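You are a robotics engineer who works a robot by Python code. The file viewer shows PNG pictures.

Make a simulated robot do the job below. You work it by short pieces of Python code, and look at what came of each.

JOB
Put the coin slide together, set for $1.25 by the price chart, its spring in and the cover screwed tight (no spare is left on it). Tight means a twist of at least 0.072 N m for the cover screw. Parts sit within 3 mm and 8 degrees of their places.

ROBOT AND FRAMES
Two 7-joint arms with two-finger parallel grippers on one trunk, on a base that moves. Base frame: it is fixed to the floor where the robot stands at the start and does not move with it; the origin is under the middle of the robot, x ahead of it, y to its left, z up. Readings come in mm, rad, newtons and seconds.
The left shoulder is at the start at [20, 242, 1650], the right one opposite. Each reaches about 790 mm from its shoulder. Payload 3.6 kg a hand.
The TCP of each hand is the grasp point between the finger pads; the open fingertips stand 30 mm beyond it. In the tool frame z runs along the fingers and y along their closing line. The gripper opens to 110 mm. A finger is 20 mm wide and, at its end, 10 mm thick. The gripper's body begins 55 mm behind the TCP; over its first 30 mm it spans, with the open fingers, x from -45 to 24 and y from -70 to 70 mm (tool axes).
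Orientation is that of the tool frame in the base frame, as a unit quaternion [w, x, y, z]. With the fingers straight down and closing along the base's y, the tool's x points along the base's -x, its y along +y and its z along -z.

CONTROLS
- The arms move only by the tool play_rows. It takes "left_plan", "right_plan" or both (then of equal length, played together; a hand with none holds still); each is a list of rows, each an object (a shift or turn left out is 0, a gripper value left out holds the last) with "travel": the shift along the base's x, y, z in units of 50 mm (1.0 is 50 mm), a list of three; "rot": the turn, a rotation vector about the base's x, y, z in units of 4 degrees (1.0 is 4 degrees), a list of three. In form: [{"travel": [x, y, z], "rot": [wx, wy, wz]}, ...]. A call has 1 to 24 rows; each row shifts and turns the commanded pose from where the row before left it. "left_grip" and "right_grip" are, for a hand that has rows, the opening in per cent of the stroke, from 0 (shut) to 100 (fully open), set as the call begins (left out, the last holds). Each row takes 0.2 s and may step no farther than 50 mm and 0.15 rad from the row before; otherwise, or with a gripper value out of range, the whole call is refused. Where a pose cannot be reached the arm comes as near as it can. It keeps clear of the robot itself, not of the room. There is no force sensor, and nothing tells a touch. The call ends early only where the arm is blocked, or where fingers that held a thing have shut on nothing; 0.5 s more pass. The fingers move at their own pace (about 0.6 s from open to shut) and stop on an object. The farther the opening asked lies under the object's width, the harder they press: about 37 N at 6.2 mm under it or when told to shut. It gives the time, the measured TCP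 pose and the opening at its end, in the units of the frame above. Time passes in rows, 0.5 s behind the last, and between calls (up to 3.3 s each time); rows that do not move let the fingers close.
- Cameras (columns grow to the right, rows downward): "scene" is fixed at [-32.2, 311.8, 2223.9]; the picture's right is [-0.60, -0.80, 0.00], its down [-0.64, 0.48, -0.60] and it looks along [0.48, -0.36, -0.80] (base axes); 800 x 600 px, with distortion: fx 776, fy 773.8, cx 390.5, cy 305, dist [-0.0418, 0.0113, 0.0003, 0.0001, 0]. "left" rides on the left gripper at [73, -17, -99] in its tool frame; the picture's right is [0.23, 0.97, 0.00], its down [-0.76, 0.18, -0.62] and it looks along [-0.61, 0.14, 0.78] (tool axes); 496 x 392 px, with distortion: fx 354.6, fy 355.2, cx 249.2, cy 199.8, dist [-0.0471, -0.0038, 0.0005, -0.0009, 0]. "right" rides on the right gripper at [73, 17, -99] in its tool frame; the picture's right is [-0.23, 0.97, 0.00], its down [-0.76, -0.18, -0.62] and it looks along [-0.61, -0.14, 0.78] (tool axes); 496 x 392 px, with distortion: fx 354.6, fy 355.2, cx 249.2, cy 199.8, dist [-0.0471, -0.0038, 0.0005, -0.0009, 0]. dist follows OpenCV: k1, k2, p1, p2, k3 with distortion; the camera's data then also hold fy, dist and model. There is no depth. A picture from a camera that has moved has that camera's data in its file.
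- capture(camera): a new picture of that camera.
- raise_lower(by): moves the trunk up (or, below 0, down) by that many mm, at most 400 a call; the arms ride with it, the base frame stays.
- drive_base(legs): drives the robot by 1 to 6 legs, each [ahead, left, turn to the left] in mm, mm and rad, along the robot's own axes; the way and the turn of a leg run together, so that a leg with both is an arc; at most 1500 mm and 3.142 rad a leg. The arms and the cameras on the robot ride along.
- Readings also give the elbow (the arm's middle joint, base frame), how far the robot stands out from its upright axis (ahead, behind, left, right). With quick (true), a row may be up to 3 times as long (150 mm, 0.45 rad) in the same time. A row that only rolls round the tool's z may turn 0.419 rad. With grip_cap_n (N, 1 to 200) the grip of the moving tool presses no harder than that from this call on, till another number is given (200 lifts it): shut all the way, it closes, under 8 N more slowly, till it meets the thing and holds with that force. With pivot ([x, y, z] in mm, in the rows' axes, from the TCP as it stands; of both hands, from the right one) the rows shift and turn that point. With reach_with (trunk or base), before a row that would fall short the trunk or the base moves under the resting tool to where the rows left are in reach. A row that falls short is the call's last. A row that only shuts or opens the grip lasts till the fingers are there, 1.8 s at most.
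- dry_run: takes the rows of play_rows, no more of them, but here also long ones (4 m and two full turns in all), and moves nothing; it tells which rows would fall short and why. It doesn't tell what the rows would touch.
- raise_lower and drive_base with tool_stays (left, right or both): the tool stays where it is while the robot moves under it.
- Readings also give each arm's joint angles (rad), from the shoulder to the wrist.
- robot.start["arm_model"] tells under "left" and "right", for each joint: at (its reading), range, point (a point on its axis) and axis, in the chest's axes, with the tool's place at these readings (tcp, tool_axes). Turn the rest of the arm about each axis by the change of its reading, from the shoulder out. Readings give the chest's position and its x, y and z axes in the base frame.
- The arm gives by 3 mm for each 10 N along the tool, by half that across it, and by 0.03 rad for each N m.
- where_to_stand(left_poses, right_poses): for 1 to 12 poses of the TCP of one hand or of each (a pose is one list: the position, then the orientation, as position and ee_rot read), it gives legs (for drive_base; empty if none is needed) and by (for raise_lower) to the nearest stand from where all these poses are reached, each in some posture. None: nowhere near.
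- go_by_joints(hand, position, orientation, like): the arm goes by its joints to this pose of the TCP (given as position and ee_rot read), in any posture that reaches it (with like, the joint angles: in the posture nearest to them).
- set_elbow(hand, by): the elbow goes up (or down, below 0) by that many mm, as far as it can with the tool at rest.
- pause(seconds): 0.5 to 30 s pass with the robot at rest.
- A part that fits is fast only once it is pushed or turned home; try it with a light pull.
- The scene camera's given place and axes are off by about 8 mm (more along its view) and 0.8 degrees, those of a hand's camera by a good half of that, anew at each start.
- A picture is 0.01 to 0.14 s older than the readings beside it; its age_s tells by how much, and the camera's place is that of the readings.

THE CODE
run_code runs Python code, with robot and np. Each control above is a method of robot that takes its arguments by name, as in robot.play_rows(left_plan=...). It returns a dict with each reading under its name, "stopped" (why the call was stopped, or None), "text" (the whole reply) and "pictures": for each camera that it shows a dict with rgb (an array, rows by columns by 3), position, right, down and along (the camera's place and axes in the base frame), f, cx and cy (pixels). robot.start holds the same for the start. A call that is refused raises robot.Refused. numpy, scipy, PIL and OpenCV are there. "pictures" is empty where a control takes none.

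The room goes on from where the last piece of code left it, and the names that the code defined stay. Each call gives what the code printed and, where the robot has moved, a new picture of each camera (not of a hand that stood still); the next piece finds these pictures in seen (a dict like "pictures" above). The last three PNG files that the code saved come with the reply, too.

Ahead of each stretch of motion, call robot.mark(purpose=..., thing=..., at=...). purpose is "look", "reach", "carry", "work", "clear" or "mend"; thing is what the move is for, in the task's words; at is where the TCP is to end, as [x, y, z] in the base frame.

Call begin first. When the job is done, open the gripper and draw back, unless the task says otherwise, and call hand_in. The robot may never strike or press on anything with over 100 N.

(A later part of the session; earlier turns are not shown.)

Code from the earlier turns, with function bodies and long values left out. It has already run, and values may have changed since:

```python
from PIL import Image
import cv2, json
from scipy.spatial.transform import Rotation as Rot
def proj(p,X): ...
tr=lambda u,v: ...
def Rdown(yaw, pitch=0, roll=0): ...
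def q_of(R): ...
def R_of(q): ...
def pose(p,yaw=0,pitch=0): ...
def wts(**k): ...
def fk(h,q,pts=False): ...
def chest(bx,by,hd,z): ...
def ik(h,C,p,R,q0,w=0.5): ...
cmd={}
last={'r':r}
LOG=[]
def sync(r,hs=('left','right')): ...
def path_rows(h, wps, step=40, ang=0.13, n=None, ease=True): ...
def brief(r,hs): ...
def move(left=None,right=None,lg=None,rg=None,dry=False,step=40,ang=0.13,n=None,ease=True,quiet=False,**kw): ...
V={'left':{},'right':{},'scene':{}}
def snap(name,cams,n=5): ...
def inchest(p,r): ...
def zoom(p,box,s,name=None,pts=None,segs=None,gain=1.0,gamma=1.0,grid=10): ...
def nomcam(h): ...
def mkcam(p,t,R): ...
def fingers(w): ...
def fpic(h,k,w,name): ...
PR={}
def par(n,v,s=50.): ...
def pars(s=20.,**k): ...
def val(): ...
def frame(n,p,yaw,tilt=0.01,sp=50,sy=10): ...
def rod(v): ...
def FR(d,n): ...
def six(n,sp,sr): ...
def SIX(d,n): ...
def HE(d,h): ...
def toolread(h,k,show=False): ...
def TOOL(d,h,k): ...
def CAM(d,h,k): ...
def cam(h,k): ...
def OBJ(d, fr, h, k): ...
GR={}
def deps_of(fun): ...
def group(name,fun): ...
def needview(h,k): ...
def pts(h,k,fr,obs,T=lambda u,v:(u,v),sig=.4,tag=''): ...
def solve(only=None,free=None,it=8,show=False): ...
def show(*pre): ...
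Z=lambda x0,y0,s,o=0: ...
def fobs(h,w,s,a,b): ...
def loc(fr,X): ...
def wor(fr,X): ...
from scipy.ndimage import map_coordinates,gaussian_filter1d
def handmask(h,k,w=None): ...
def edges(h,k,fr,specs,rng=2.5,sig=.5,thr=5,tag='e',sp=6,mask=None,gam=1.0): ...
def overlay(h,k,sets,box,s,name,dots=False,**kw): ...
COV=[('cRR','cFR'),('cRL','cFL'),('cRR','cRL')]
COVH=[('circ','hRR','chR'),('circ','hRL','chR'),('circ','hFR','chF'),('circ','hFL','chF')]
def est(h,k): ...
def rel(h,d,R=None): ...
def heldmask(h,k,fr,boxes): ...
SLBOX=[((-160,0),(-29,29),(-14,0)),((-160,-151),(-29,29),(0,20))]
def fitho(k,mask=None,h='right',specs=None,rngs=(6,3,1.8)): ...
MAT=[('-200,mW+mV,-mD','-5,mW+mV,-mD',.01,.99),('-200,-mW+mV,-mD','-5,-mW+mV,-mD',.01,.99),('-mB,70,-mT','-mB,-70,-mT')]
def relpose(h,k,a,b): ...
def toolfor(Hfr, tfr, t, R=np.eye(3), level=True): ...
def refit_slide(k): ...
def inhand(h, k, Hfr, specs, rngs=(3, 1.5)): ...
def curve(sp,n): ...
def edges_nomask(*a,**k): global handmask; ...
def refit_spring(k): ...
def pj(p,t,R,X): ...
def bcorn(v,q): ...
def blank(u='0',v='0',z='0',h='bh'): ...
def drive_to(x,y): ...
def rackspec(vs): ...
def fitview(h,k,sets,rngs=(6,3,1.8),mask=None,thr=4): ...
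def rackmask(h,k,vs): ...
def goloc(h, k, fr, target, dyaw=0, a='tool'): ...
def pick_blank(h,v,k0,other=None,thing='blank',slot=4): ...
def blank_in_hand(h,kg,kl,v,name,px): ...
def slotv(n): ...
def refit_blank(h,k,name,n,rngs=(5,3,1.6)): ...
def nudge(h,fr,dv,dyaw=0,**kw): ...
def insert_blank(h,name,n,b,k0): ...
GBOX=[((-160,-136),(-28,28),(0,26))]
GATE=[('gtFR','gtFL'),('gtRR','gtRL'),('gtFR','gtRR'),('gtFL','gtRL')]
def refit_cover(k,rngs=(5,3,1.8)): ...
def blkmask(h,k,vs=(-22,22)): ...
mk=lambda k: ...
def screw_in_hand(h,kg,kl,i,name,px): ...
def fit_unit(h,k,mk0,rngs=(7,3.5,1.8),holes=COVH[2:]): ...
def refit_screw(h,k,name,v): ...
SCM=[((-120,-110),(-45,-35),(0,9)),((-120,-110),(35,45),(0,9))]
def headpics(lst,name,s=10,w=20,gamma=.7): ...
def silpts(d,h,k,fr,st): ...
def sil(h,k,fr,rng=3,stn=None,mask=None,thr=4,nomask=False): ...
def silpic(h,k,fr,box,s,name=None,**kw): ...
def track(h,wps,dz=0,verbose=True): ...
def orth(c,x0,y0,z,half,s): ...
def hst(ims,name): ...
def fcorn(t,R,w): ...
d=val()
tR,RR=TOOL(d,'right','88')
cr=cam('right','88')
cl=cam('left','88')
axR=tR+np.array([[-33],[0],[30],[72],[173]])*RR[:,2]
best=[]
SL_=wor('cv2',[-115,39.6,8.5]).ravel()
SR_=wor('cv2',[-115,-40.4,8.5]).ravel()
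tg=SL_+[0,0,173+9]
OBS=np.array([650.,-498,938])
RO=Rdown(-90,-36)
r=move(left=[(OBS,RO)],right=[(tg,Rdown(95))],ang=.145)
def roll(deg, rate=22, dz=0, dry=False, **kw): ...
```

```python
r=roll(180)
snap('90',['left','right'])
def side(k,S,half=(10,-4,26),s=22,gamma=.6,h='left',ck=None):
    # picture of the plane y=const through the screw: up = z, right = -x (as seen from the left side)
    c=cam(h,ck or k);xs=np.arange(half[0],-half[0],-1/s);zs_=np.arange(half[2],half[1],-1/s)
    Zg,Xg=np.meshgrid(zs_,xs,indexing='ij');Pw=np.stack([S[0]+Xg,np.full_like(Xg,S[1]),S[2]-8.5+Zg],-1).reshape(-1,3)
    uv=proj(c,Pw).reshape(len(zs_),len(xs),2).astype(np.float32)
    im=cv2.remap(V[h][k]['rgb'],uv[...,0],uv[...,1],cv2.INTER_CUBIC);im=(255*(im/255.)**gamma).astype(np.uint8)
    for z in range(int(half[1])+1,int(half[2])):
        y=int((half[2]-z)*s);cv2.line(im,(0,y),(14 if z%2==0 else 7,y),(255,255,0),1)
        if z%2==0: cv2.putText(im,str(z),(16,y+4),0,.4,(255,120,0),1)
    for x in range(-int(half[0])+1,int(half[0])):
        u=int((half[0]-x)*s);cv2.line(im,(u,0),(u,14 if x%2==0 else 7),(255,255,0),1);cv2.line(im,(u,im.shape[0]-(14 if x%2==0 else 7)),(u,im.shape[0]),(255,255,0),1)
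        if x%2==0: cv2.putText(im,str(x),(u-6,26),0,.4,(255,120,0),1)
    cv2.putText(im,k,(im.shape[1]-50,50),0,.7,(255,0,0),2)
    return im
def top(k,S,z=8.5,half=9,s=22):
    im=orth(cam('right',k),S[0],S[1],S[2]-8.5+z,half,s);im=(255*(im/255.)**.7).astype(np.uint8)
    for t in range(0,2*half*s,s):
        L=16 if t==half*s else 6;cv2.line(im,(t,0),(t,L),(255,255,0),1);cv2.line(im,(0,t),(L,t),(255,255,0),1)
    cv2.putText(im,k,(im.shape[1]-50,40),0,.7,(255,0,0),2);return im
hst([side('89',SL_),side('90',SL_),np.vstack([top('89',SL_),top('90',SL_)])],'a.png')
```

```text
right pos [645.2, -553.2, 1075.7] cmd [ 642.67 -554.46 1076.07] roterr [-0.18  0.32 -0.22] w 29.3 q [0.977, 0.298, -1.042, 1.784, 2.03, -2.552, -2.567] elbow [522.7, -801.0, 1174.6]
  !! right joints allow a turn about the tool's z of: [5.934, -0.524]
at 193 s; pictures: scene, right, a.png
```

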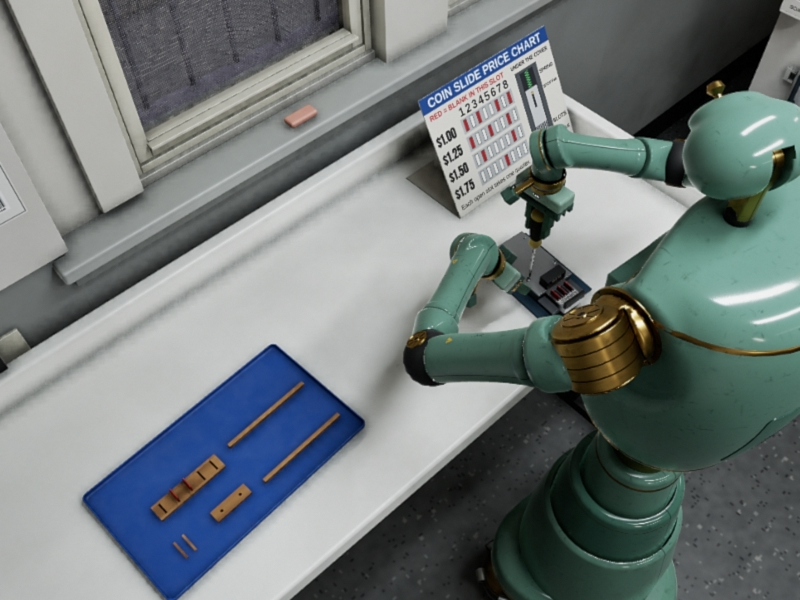

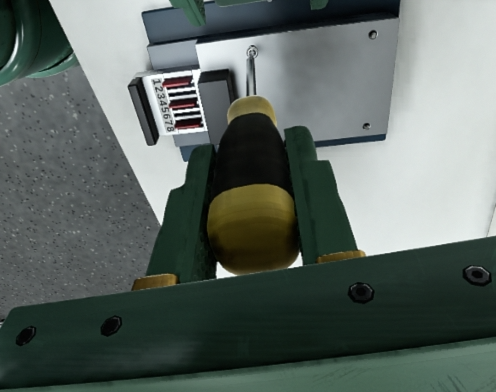

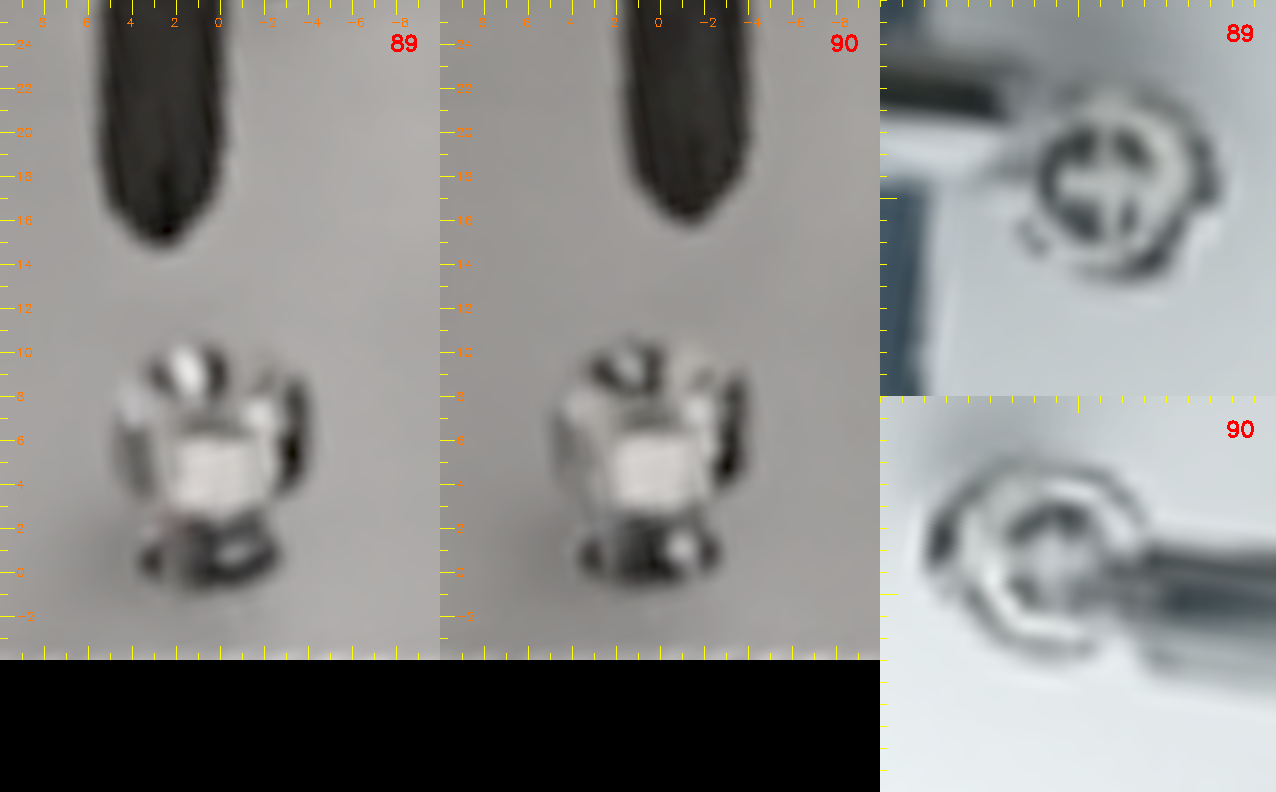

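```python
def drvmask(h,k,kr=None):
    d=val();t,R=TOOL(d,'right',kr or k);m=np.zeros((392,496),np.uint8);c=cam(h,k)
    for b in (((-18,18),(-18,18),(-35,74)),((-5,5),(-6,4),(74,176))):
        if h=='left' and b[2][0]<0: continue
        X=np.array([[x,y,z] for x in b[0] for y in b[1] for z in b[2]],float)@R.T+t
        cv2.fillConvexPoly(m,cv2.convexHull(np.clip(proj(c,X),-2000,2000).round().astype(np.int32)),1)
    if h=='right' and k in V['left']:
        t,R=TOOL(d,'left',k);w=V['left'][k]['read']['left_gripper_width']
        for s in(-1,1):
            X=np.array([[x,s*(w/2+y),z] for x in(-12,12) for y in(0,19) for z in(-55,31)])@R.T+t
            cv2.fillConvexPoly(m,cv2.convexHull(np.clip(proj(c,X),-2000,2000).round().astype(np.int32)),1)
    return cv2.dilate(m,np.ones((7,7),np.uint8))|heldmask(h,k,'cv2',SCM)
for k in('89','90'):
    fit_unit('right',k,lambda:drvmask('right',k))
print(COV,MAT,GATE,COVH)
hst([zoom(V['right'][k],(232,36,272,76),14,gamma=.8) for k in('87','89','90')],'a.png')
hst([top('89',SL_),top('90',SL_)],'b.png')
```

```text
{'r89:ho:e': (23, 0.29)}
{'r89:ho:e': (23, 0.81), 'r89:cv2:e': (34, 0.46), 'r89:cv2:g': (4, 0.7)}
{'r90:ho:e': (10, 0.7)}
{'r90:ho:e': (10, 0.72), 'r90:cv2:e': (33, 0.33), 'r90:cv2:g': (4, 1.66)}
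[('cRR', 'cFR'), ('cRL', 'cFL'), ('cRR', 'cRL')] [('-200,mW+mV,-mD', '-5,mW+mV,-mD', 0.01, 0.99), ('-200,-mW+mV,-mD', '-5,-mW+mV,-mD', 0.01, 0.99), ('-mB,70,-mT', '-mB,-70,-mT')] [('gtFR', 'gtFL'), ('gtRR', 'gtRL'), ('gtFR', 'gtRR'), ('gtFL', 'gtRL')] [('circ', 'hRR', 'chR'), ('circ', 'hRL', 'chR'), ('circ', 'hFR', 'chF'), ('circ', 'hFL', 'chF')]
at 193 s; pictures: a.png, b.png
```

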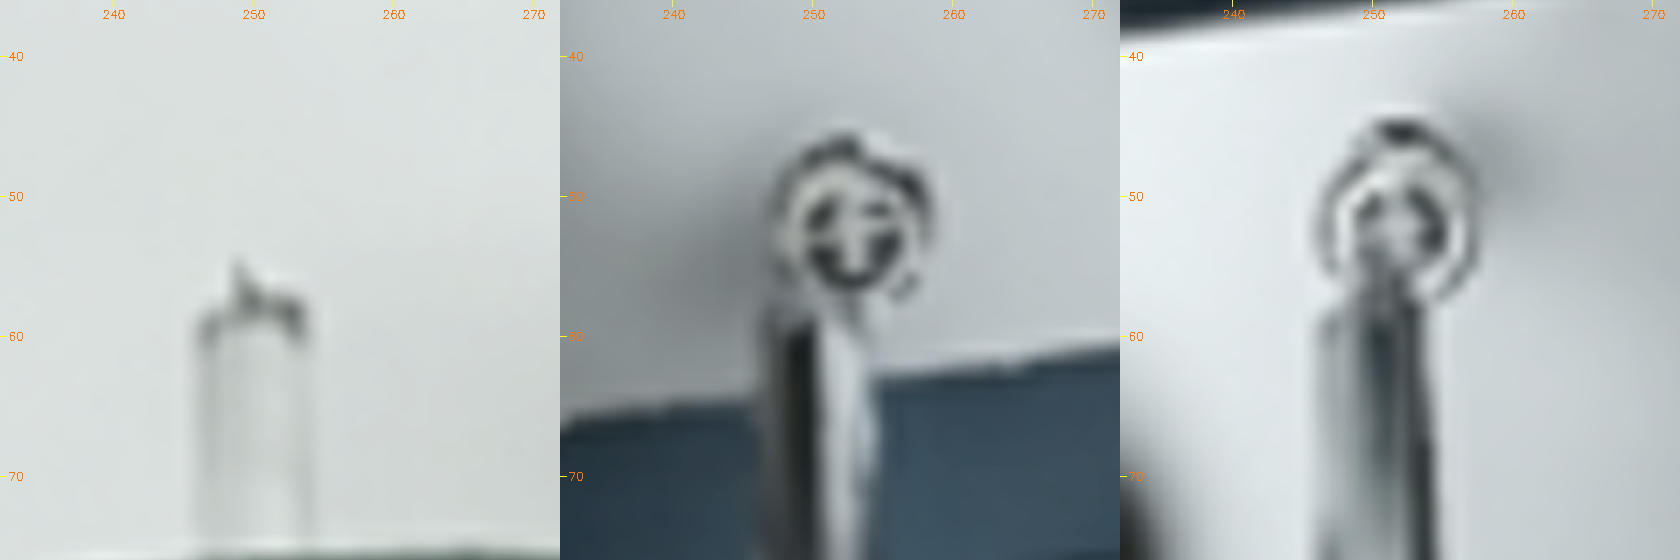

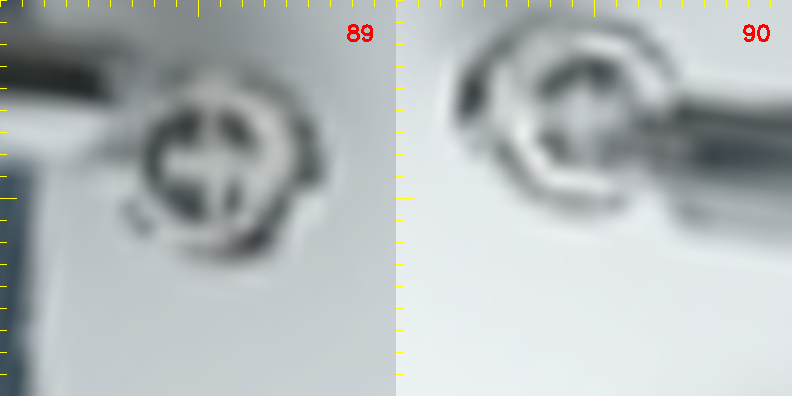

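```python
hst([overlay('right','90',[('cv2',COV+COVH+GATE),('ho',MAT)],(130,0,420,170),6,None,dots=True)],'a.png')
hst([overlay('right','89',[('cv2',COV+COVH+GATE),('ho',MAT)],(80,0,400,110),5,None,dots=True)],'b.png')
hst([overlay('left','90',[('cv2',COV+COVH+GATE),('ho',MAT)],(20,0,480,240),4,None,dots=True,gamma=.7)],'c.png')
show('vr90');show('vr89')
```

```text
vr90_x=1.64±0.46  vr90_rx=0.01±0.09  vr90_y=-0.62±0.29  vr90_ry=-0.20±0.09  vr90_z=0.17±0.47  vr90_rz=0.07±0.06
vr89_x=0.61±0.41  vr89_rx=0.12±0.08  vr89_y=1.16±0.31  vr89_ry=-0.12±0.10  vr89_z=-2.87±0.36  vr89_rz=0.02±0.06
at 193 s; pictures: a.png, b.png, c.png
```

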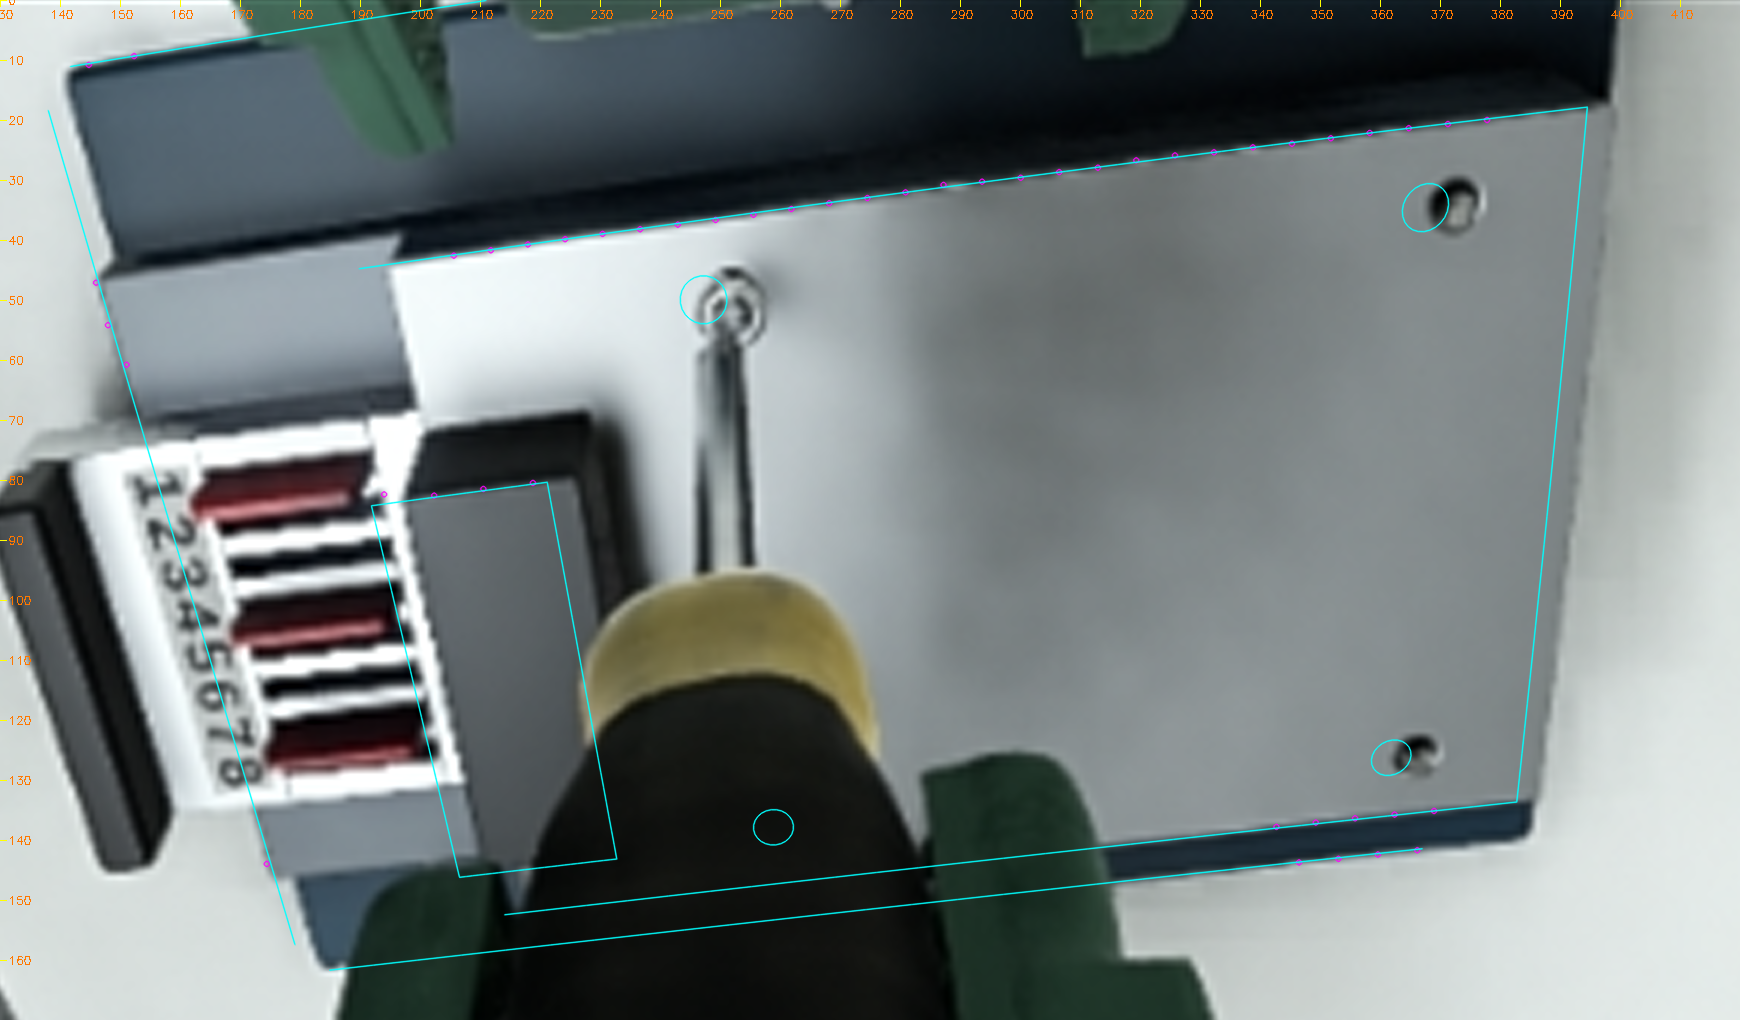

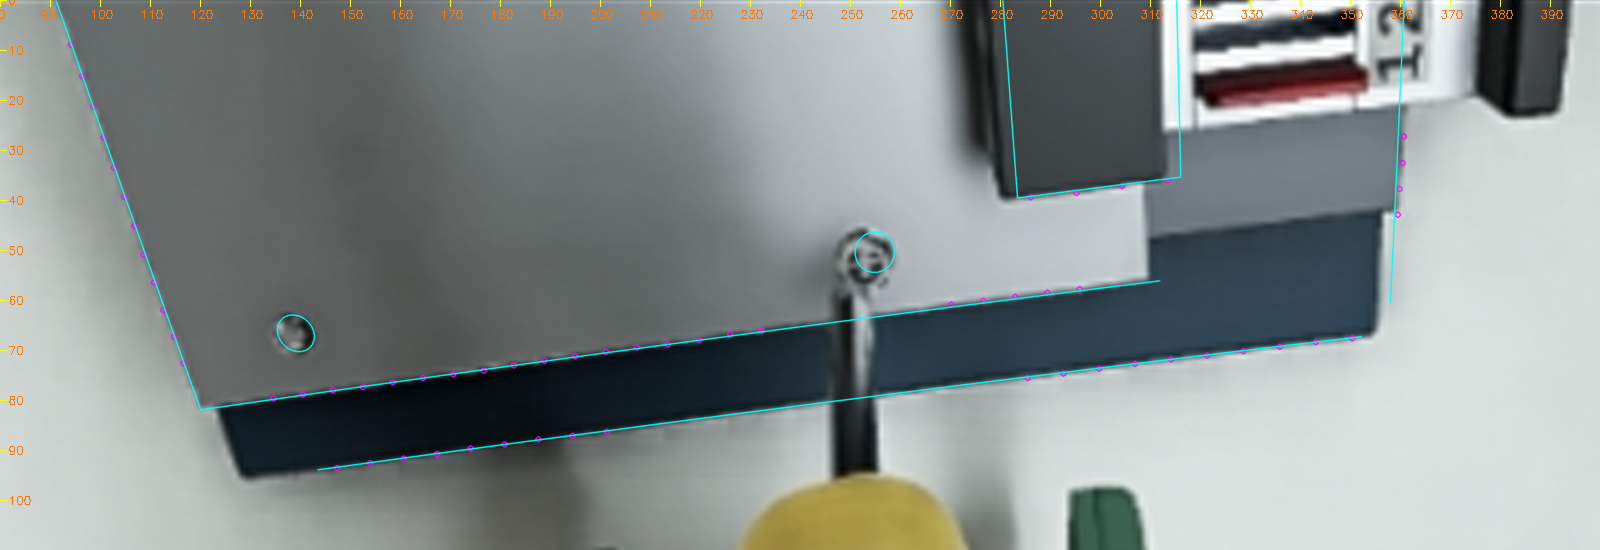

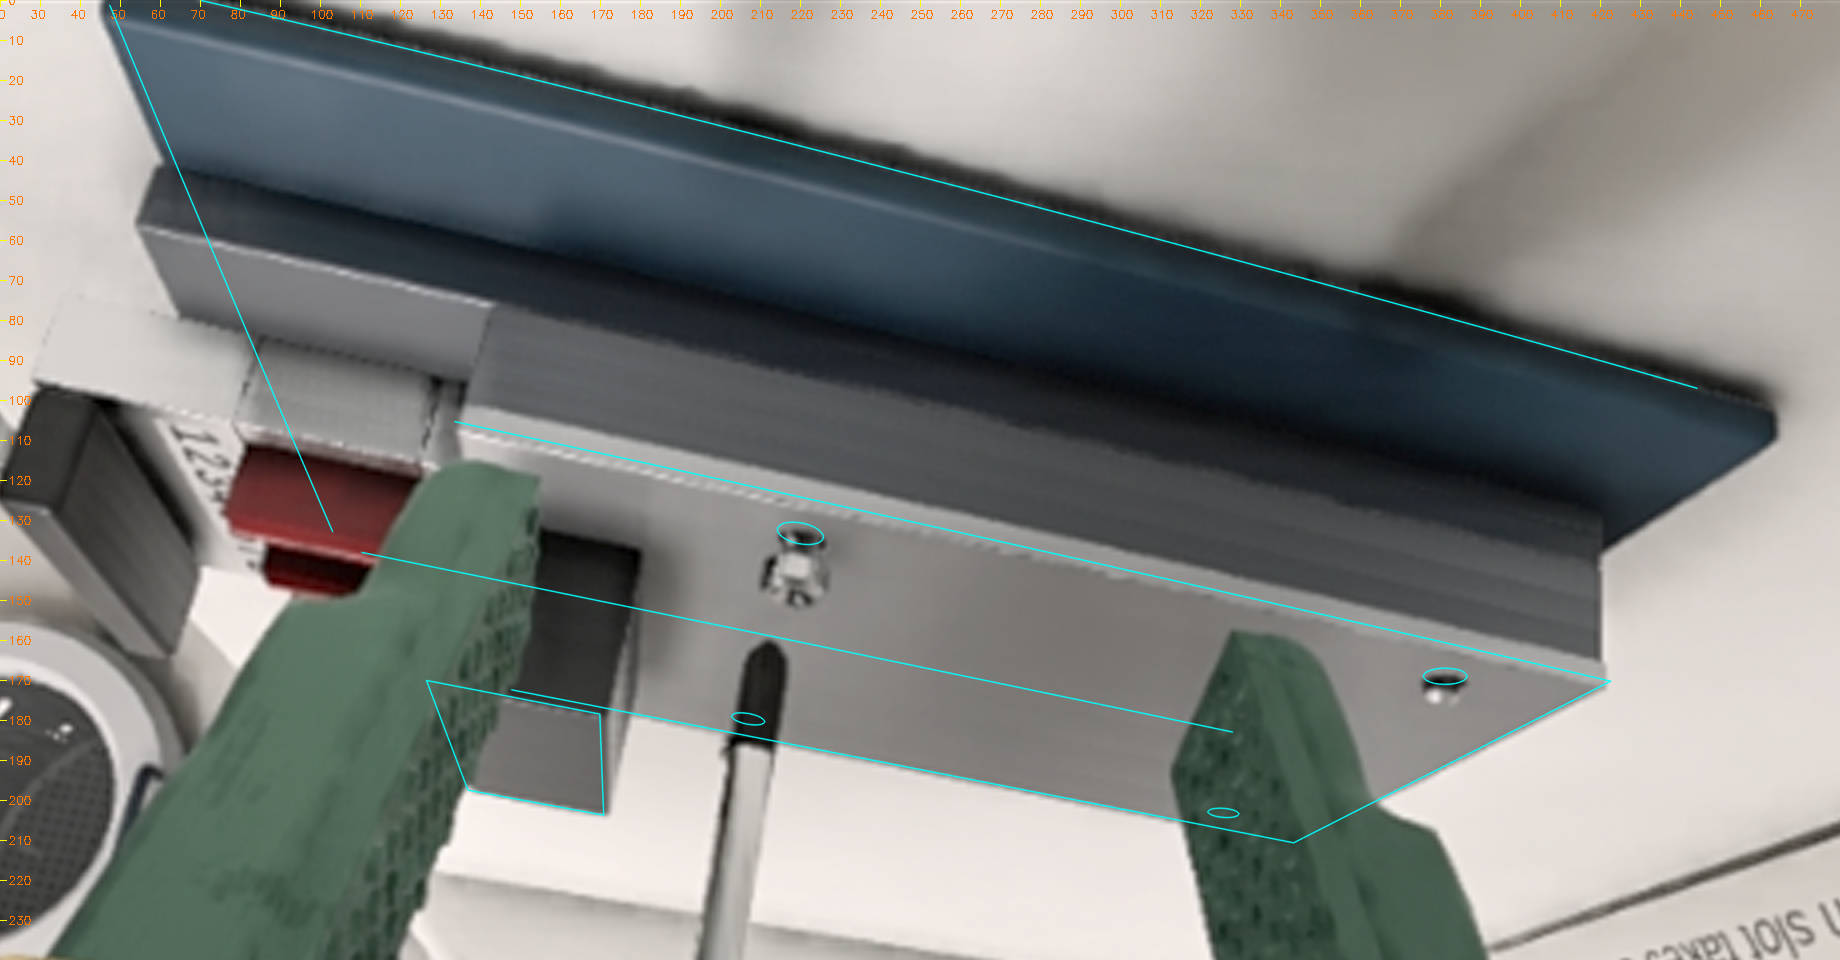

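```python
def dropview(h,k):
    for g in [g for g in GR if g.startswith(h[0]+k+':')]: del GR[g]
    for n in PR:
        if n.startswith('v'+h[0]+k+'_'): PR[n][0]=0.
def fitR(k,head=None,v_=39.6,hz=8.5):
    h='right';dropview(h,k);needview(h,k)
    sv=lambda:solve(only=lambda g:g.startswith('r'+k+':'),free=lambda n:n.startswith('vr'+k+'_'))
    if head is not None: pts(h,k,'cv2',{f'-115,{v_},{hz}':head},sig=.4);sv()
    for rg in(3.5,2,1.5):
        m0=drvmask(h,k);m1=m0|heldmask(h,k,'cv2',GBOX)
        edges(h,k,'cv2',COV+COVH[:2],rg,mask=m1);edges(h,k,'cv2',GATE,rg,mask=m0,tag='g')
        edges(h,k,'ho',MAT[:2],rg,mask=m1|heldmask(h,k,'ho',[((-205,0),(-50,50),(-25,5))])|heldmask(h,k,'sl2',SLBOX));sv()
    d=val();print({g:(len(f(d)),round(float(np.sqrt(np.mean(f(d)**2))),2)) for g,(f,_) in GR.items() if g.startswith('r'+k+':')})
fitR('89',(252.9,53.2));fitR('90',(252.0,52.4));show('vr89');show('vr90')
par('tp_x',0,3);par('tp_y',0,3);par('tp_z',173,5)
# left camera: tip relative to the hole (x, apparent z); hole is at x=.45,z=.6 in the side pictures
LT={'89':(2.6-.45,14.7-.6),'90':(-1.35-.5,15.7-.6)}
cl=cam('left','90');slope=(cl['position'][2]-900)/(cl['position'][1]-SL_[1]);sx=(cl['position'][0]-SL_[0])/(cl['position'][1]-SL_[1]);print(slope,sx)
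def tipw(d,k):
    t,R=TOOL(d,'right',k);return t+R@np.array([d['tp_x'],d['tp_y'],d['tp_z']])
def mkf(k):
    def f(d):
        e=tipw(d,k)-(SL_-[0,0,8.5]);return np.array([e[0]-sx*e[1]-LT[k][0],e[2]-slope*e[1]-LT[k][1]])/.25
    return f
for k in LT: group(f'r{k}:tip',mkf(k))
pts('right','90','tool',{'tp_x,tp_y,tp_z':(250.1,57.0)},sig=.6)
solve(only=lambda g:g.startswith(('r89:','r90:')),free=lambda n:n.startswith(('vr89_','vr90_','tp_')),show=True);show('tp')
for k in LT: print(k,tipw(val(),k)-SL_,TOOL(val(),'right',k)[0]-cmd['right'][0],TOOL(val(),'right',k)[1][:,2]*57.3)
hst([top('89',SL_),top('90',SL_)],'b.png')
```

```text
{'r89:cv2': (2, 0.44), 'r89:cv2:e': (43, 0.71), 'r89:cv2:g': (13, 0.4), 'r89:ho:e': (19, 0.35)}
{'r90:cv2': (2, 1.07), 'r90:cv2:e': (66, 0.56), 'r90:cv2:g': (7, 0.25), 'r90:ho:e': (7, 0.34)}
vr89_x=-0.56±0.31  vr89_rx=-0.04±0.08  vr89_y=0.61±0.31  vr89_ry=-0.00±0.10  vr89_z=0.64±0.33  vr89_rz=0.06±0.06
vr90_x=-1.11±0.35  vr90_rx=-0.02±0.09  vr90_y=-0.46±0.28  vr90_ry=0.09±0.10  vr90_z=0.50±0.34  vr90_rz=0.01±0.05
0.4099550500407178 -0.033507741466205
{'r89:cv2': 0.4, 'r89:cv2:e': 0.7, 'r89:cv2:g': 0.4, 'r89:ho:e': 0.4, 'r90:cv2': 1.0, 'r90:cv2:e': 0.6, 'r90:cv2:g': 0.2, 'r90:ho:e': 0.4, 'r89:tip': 0.8, 'r90:tip': 0.9, 'r90:tool': 0.1}
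tp_x=-0.95±0.39  tp_y=-1.36±0.19  tp_z=175.18±0.30
89 [2.42 0.64 5.86] [ 0.91 -0.63 -0.96] [  0.08   0.07 -57.3 ]
90 [-1.51 -0.96  6.22] [ 0.91  0.54 -0.61] [ -0.37  -0.14 -57.3 ]
at 193 s; pictures: b.png
```

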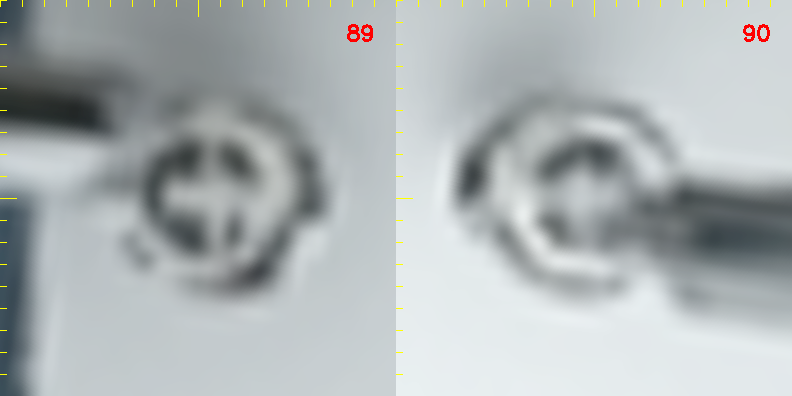

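```python
PIV=np.array([-0.9,-1.75,175.8])   # tip in the commanded tool frame
def tipcmd(S,yaw,z,dxy=(0,0)):
    R=Rdown(yaw);return np.array([S[0]+dxy[0],S[1]+dxy[1],S[2]-8.5+z])-R.apply(PIV),R
print(cmd['right'][0],tipcmd(SL_,275,14.7))
robot.mark(purpose='work',thing='left cover screw',at=[float(x) for x in tipcmd(SL_,275,3.5)[0]])
r=move(right=[tipcmd(SL_,275,11,(.1,.1)),tipcmd(SL_,275,3.5,(.1,.1))],step=3)
snap('91',['left','right'])
hst([side('90',SL_),side('91',SL_,ck='90'),top('91',SL_)],'a.png')
```

```text
[ 642.67 -554.46 1076.07] (array([ 644.33, -553.41, 1076.07]), Rotation.from_matrix(array([[-0.09,  1.  , -0.  ],
                            [ 1.  ,  0.09,  0.  ],
                            [ 0.  , -0.  , -1.  ]])))
right pos [646.9, -552.7, 1067.4] cmd [ 644.43 -553.31 1064.87] roterr [-0.27  0.56 -0.13] w 29.3 q [0.949, 0.284, -1.028, 1.759, 1.99, -2.546, -2.599] elbow [517.6, -796.7, 1167.6]
  !! right joints allow a turn about the tool's z of: [5.934, -0.524]
at 194 s; pictures: scene, right, a.png
```

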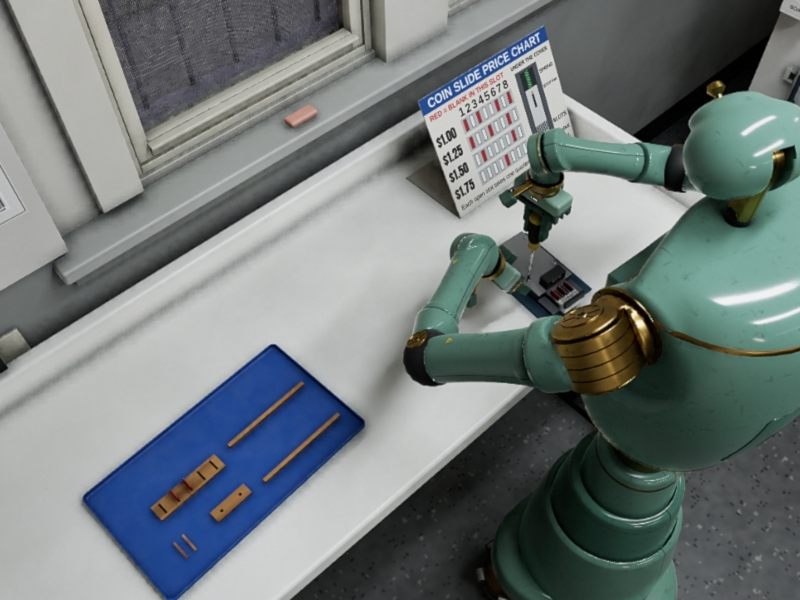

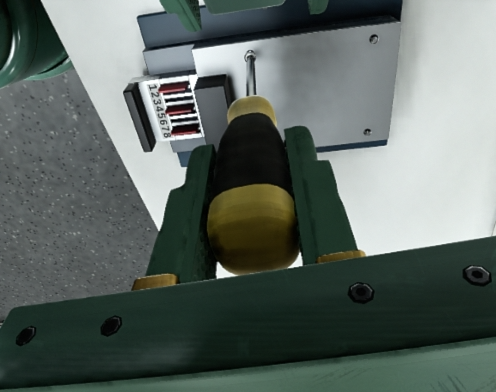

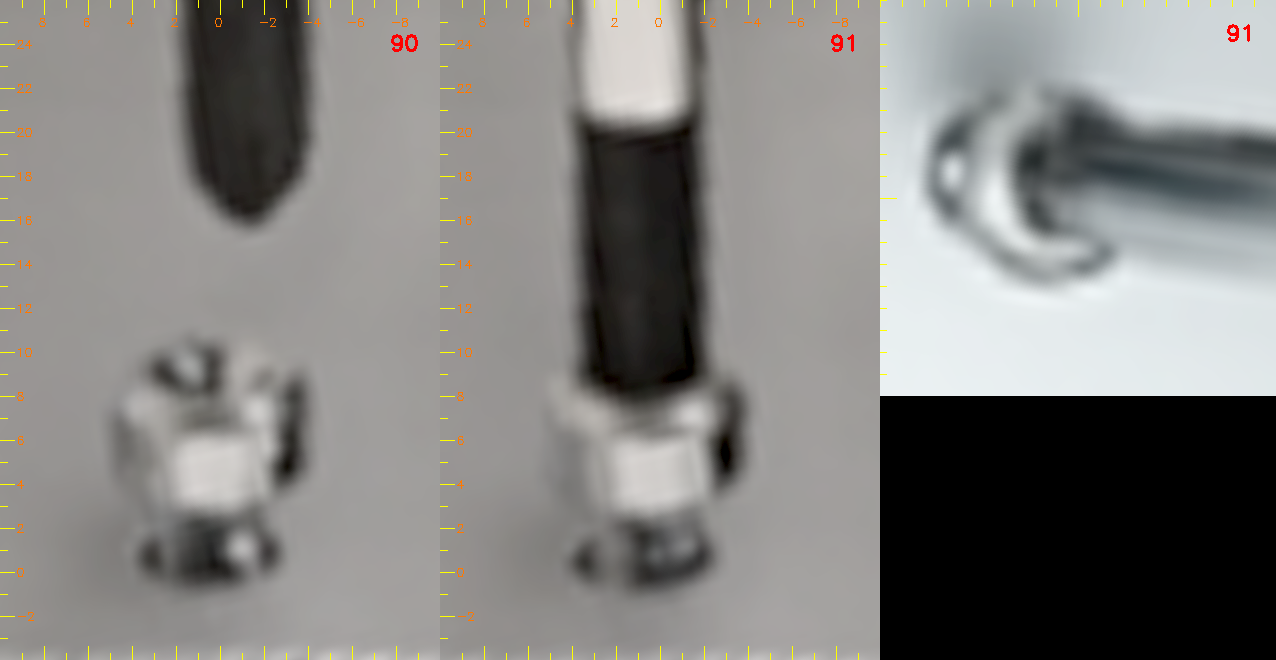

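```python
def band(k,S,ck):
    # apparent height of the black/bright border on the shaft, and the shaft's x
    c=cam('left',ck);xs=np.arange(-7,7,.05);zs_=np.arange(8,36,.05);Zg,Xg=np.meshgrid(zs_,xs,indexing='ij')
    uv=proj(c,np.stack([S[0]+Xg,np.full_like(Xg,S[1]),S[2]-8.5+Zg],-1).reshape(-1,3)).reshape(len(zs_),len(xs),2).astype(np.float32)
    im=cv2.remap(V['left'][k]['rgb'].astype(np.float32).mean(2),uv[...,0],uv[...,1],cv2.INTER_LINEAR)
    B=cv2.blur(im,(70,1));G=gaussian_filter1d(B,10,axis=0,order=1);G[:120]=0;i,j=np.unravel_index(G.argmax(),G.shape)
    g=gaussian_filter1d(im[i-90:i-30].mean(0),6,order=1);a=max(j-90,0);x=(xs[a+g[a:j].argmin()]+xs[j+g[j:j+90].argmax()])/2
    return round(zs_[i],2),round(x,2)
print([band(k,SL_,'90') for k in('89','90','91')])
def turn(deg,rate=18,**kw):
    # turn about the upright line through the screwdriver's tip (deg>0: counter-clockwise from above)
    p,R=cmd['right'];pv=R.apply(PIV);n=int(np.ceil(abs(deg)/rate));w=np.r_[.5,np.ones(n-1),.5] if n>=3 else np.ones(n)
    rows=[{'rot':[0,0,float(deg*a/w.sum()/4)]} for a in w]
    r=robot.play_rows(right_plan=rows,pivot=[float(x) for x in pv],**kw);last['r']=r
    R2=Rot.from_euler('z',deg,degrees=True)*R;cmd['right']=(p+pv-R2.apply(PIV),R2);brief(r,['right'])
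    LOG.append((dict(cmd),{k:v for k,v in r.items() if k!='pictures'}))
    if r['stopped'] or 'short' in r['text'] or 'out of reach' in r['text']: raise RuntimeError('turn fell short')
    return r
try:
    r=turn(-270)
    snap('92',['left','right'])
    print(band('92',SL_,'90'))
    hst([side('91',SL_,ck='90'),side('92',SL_,ck='90'),top('92',SL_)],'a.png')
except robot.Refused as e: print('refused',e)
```

```text
[(np.float64(29.8), np.float64(2.55)), (np.float64(30.5), np.float64(-1.08)), (np.float64(20.6), np.float64(0.92))]
right pos [643.7, -551.5, 1066.0] cmd [ 641.72 -552.7  1064.87] roterr [-0.36  0.33 -0.19] w 29.3 q [1.408, 0.4, -1.606, 1.772, 1.937, -1.819, 1.866] elbow [559.8, -826.9, 1284.9]
  !! right joints allow a turn about the tool's z of: [1.222, -5.236]
(np.float64(20.15), np.float64(0.67))
at 198 s; pictures: scene, right, a.png
```

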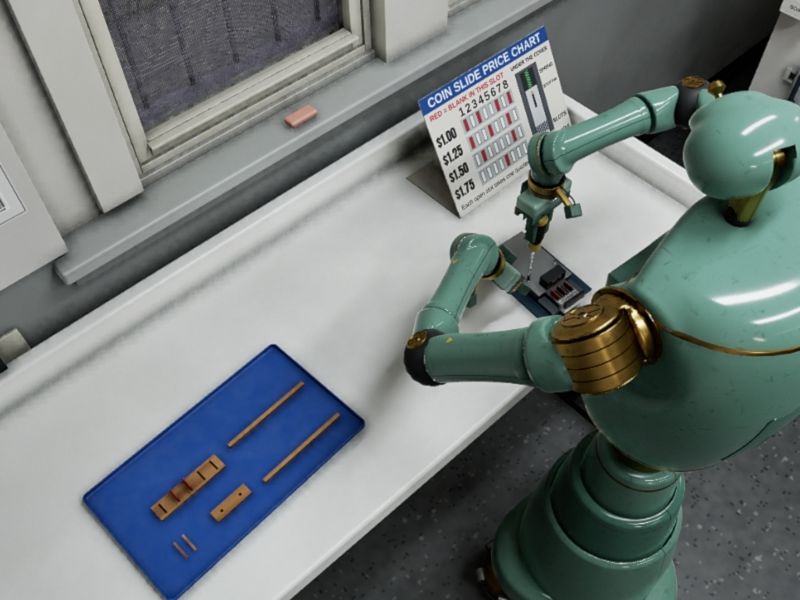

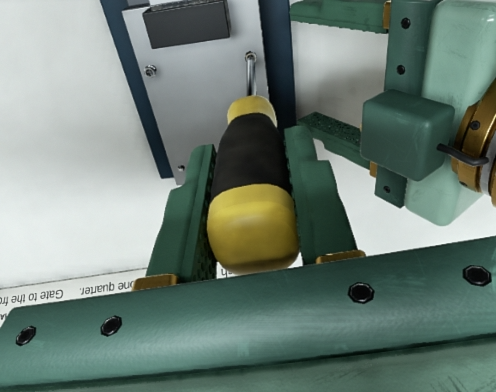

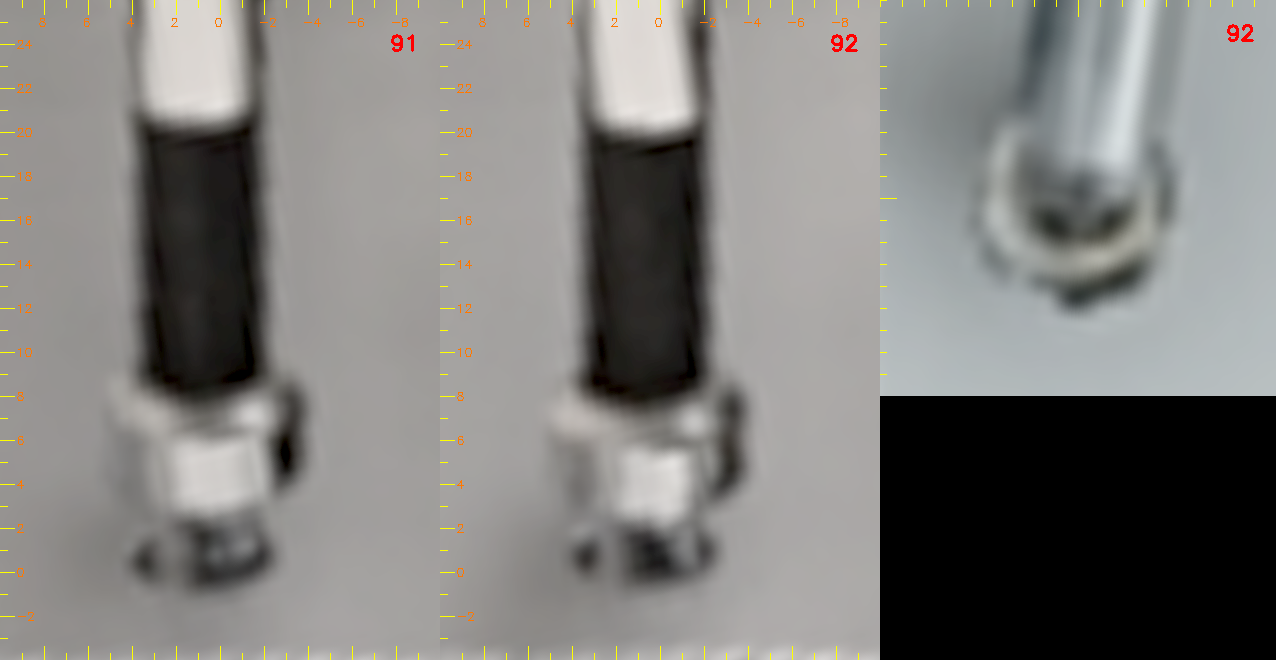

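```python
def tipz(S): p,R=cmd['right'];return (p+R.apply(PIV))[2]-(S[2]-8.5)
def rewind(S,zup,zdn,deg=275,dxy=(0,0),**kw):
    p,R=cmd['right'];pv=R.apply(PIV);z0=tipz(S);n=int(np.ceil(abs(deg)/22));w=np.r_[.5,np.ones(n-1),.5]
    rows=[{'travel':[0,0,float((zup-z0)/100)]}]*2+[{'travel':[dxy[0]/50,dxy[1]/50,0]}]+[{'rot':[0,0,float(deg*a/w.sum()/4)]} for a in w]+[{'travel':[0,0,0]}]+[{'travel':[0,0,float((zdn-zup)/150)]}]*3
    r=robot.play_rows(right_plan=rows,pivot=[float(x) for x in pv],**kw);last['r']=r
    R2=Rot.from_euler('z',deg,degrees=True)*R;cmd['right']=(p+pv-R2.apply(PIV)+[dxy[0],dxy[1],zdn-z0],R2);brief(r,['right'])
    if r['stopped'] or 'short' in r['text'] or 'out of reach' in r['text']: raise RuntimeError('rewind fell short')
NV=[92];BD={'92':band('92',SL_,'90')}
def look(S,ck):
    NV[0]+=1;k=str(NV[0]);snap(k,['left','right']);BD[k]=band(k,S,ck);print('view',k,'band',[float(x) for x in BD[k]],'cmd tip z',round(tipz(S),2));return k
rewind(SL_,11.5,2.3);k=look(SL_,'90')
if abs(BD[k][0]-20.15)<.5:
    turn(-275);k2=look(SL_,'90')
    hst([side(k,SL_,ck='90'),side(k2,SL_,ck='90'),top(k2,SL_)],'a.png')
else: hst([side(k,SL_,ck='90'),top(k,SL_)],'a.png')
```

```text
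right pos [643.3, -552.4, 1066.5] cmd [ 644.34 -553.17 1063.67] roterr [-0.18  0.15 -0.1 ] w 29.3 q [0.953, 0.29, -1.037, 1.766, 1.977, -2.527, -2.697] elbow [520.0, -794.8, 1166.3]
  !! right joints allow a turn about the tool's z of: [6.283, -0.349]
view 93 band [20.0, 0.87] cmd tip z 2.3
right pos [643.3, -552.0, 1066.0] cmd [ 641.72 -552.7  1063.67] roterr [-0.24  0.33  0.04] w 29.3 q [1.401, 0.4, -1.599, 1.77, 1.936, -1.824, 1.861] elbow [559.5, -827.5, 1281.5]
  !! right joints allow a turn about the tool's z of: [1.222, -5.236]
view 94 band [19.45, 0.67] cmd tip z 2.3
at 206 s; pictures: scene, a.png
```

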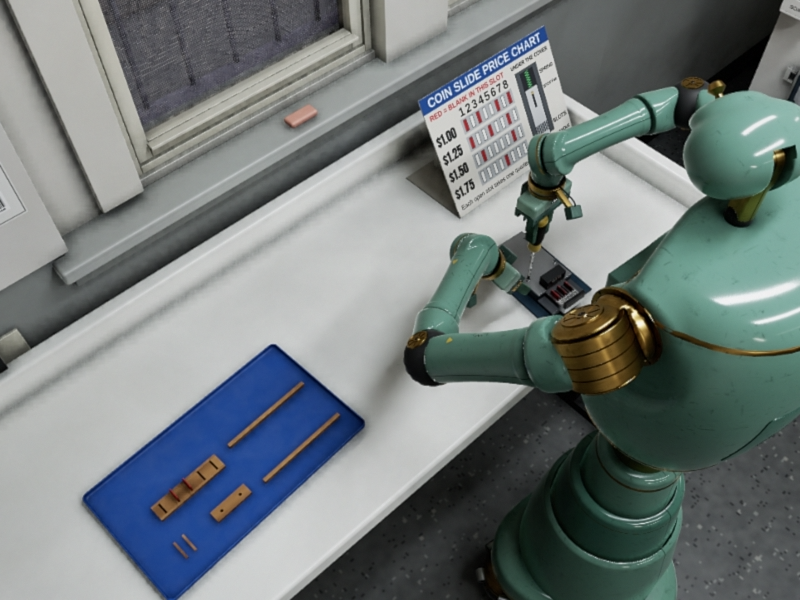

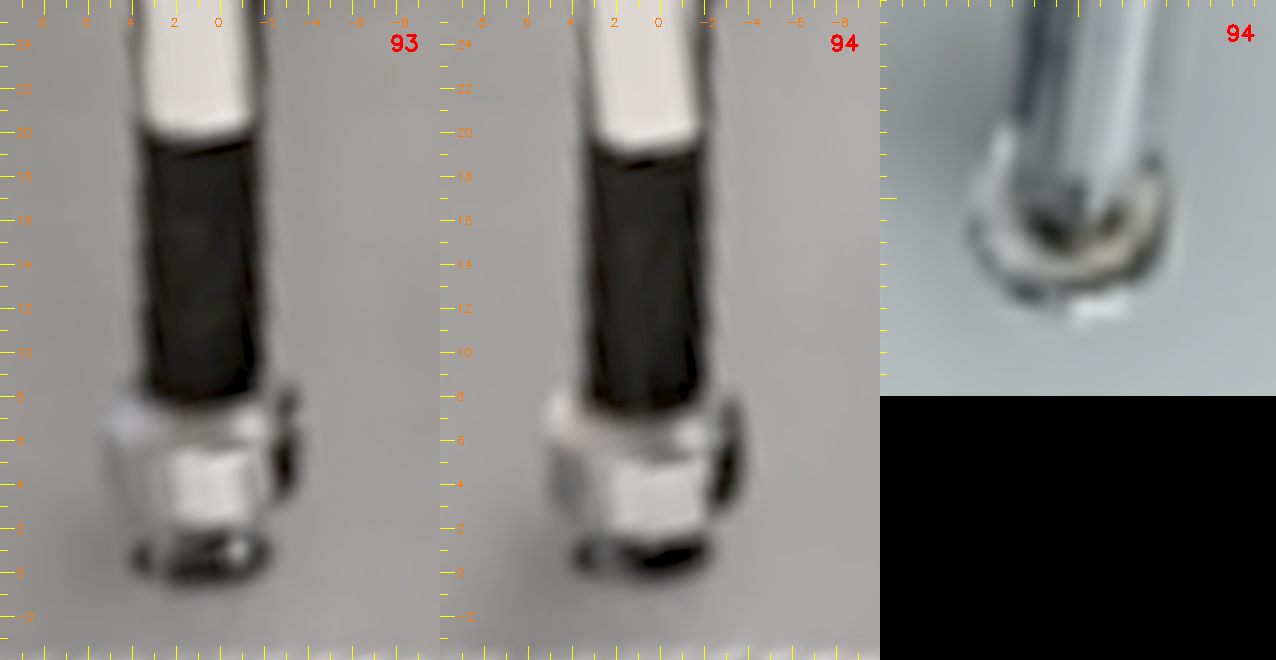

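```python
def cycle(S,ck,push=2.4,deg=275,back=275,off=15.5,**kw):
    b0=BD[str(NV[0])][0];seat=b0-off
    rewind(S,seat+6.8,seat-push,back);k=look(S,ck)
    if abs(BD[k][0]-b0)>.5: print('not seated');return [k],False
    turn(-deg,**kw);k2=look(S,ck);adv=b0-BD[k2][0];print('advance',round(adv,2))
    return [k,k2],.35<adv<1.0
ks=[]
for i in range(3):
    kk,ok=cycle(SL_,'90');ks+=kk[-1:]
    if not ok: break
hst([side(k,SL_,ck='90') for k in ks]+[top(ks[-1],SL_,6)],'a.png')
```

```text
right pos [644.7, -552.6, 1065.2] cmd [ 644.34 -553.17 1062.92] roterr [-0.12  0.4  -0.18] w 29.3 q [0.948, 0.284, -1.033, 1.761, 1.977, -2.534, -2.693] elbow [518.9, -793.0, 1168.7]
  !! right joints allow a turn about the tool's z of: [6.283, -0.349]
view 95 band [19.5, 0.82] cmd tip z 1.55
right pos [640.8, -552.1, 1064.6] cmd [ 641.72 -552.7  1062.92] roterr [-0.47  0.21  0.16] w 29.3 q [1.395, 0.401, -1.592, 1.777, 1.93, -1.833, 1.869] elbow [561.9, -826.0, 1283.4]
  !! right joints allow a turn about the tool's z of: [1.222, -5.236]
view 96 band [18.7, 0.8] cmd tip z 1.55
advance 0.75
right pos [645.2, -552.5, 1065.6] cmd [ 644.34 -553.17 1062.17] roterr [-0.01  0.16 -0.02] w 29.3 q [0.942, 0.29, -1.03, 1.768, 1.972, -2.532, -2.697] elbow [518.9, -796.1, 1164.2]
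  !! right joints allow a turn about the tool's z of: [6.283, -0.349]
view 97 band [18.95, 0.82] cmd tip z 0.8
right pos [643.0, -553.3, 1065.4] cmd [ 641.72 -552.7  1062.17] roterr [-0.02  0.46  0.27] w 29.3 q [1.393, 0.407, -1.588, 1.773, 1.934, -1.831, 1.857] elbow [556.5, -830.3, 1279.0]
  !! right joints allow a turn about the tool's z of: [1.222, -5.236]
view 98 band [18.35, 0.72] cmd tip z 0.8
advance 0.35
at 223 s; pictures: scene, a.png
```

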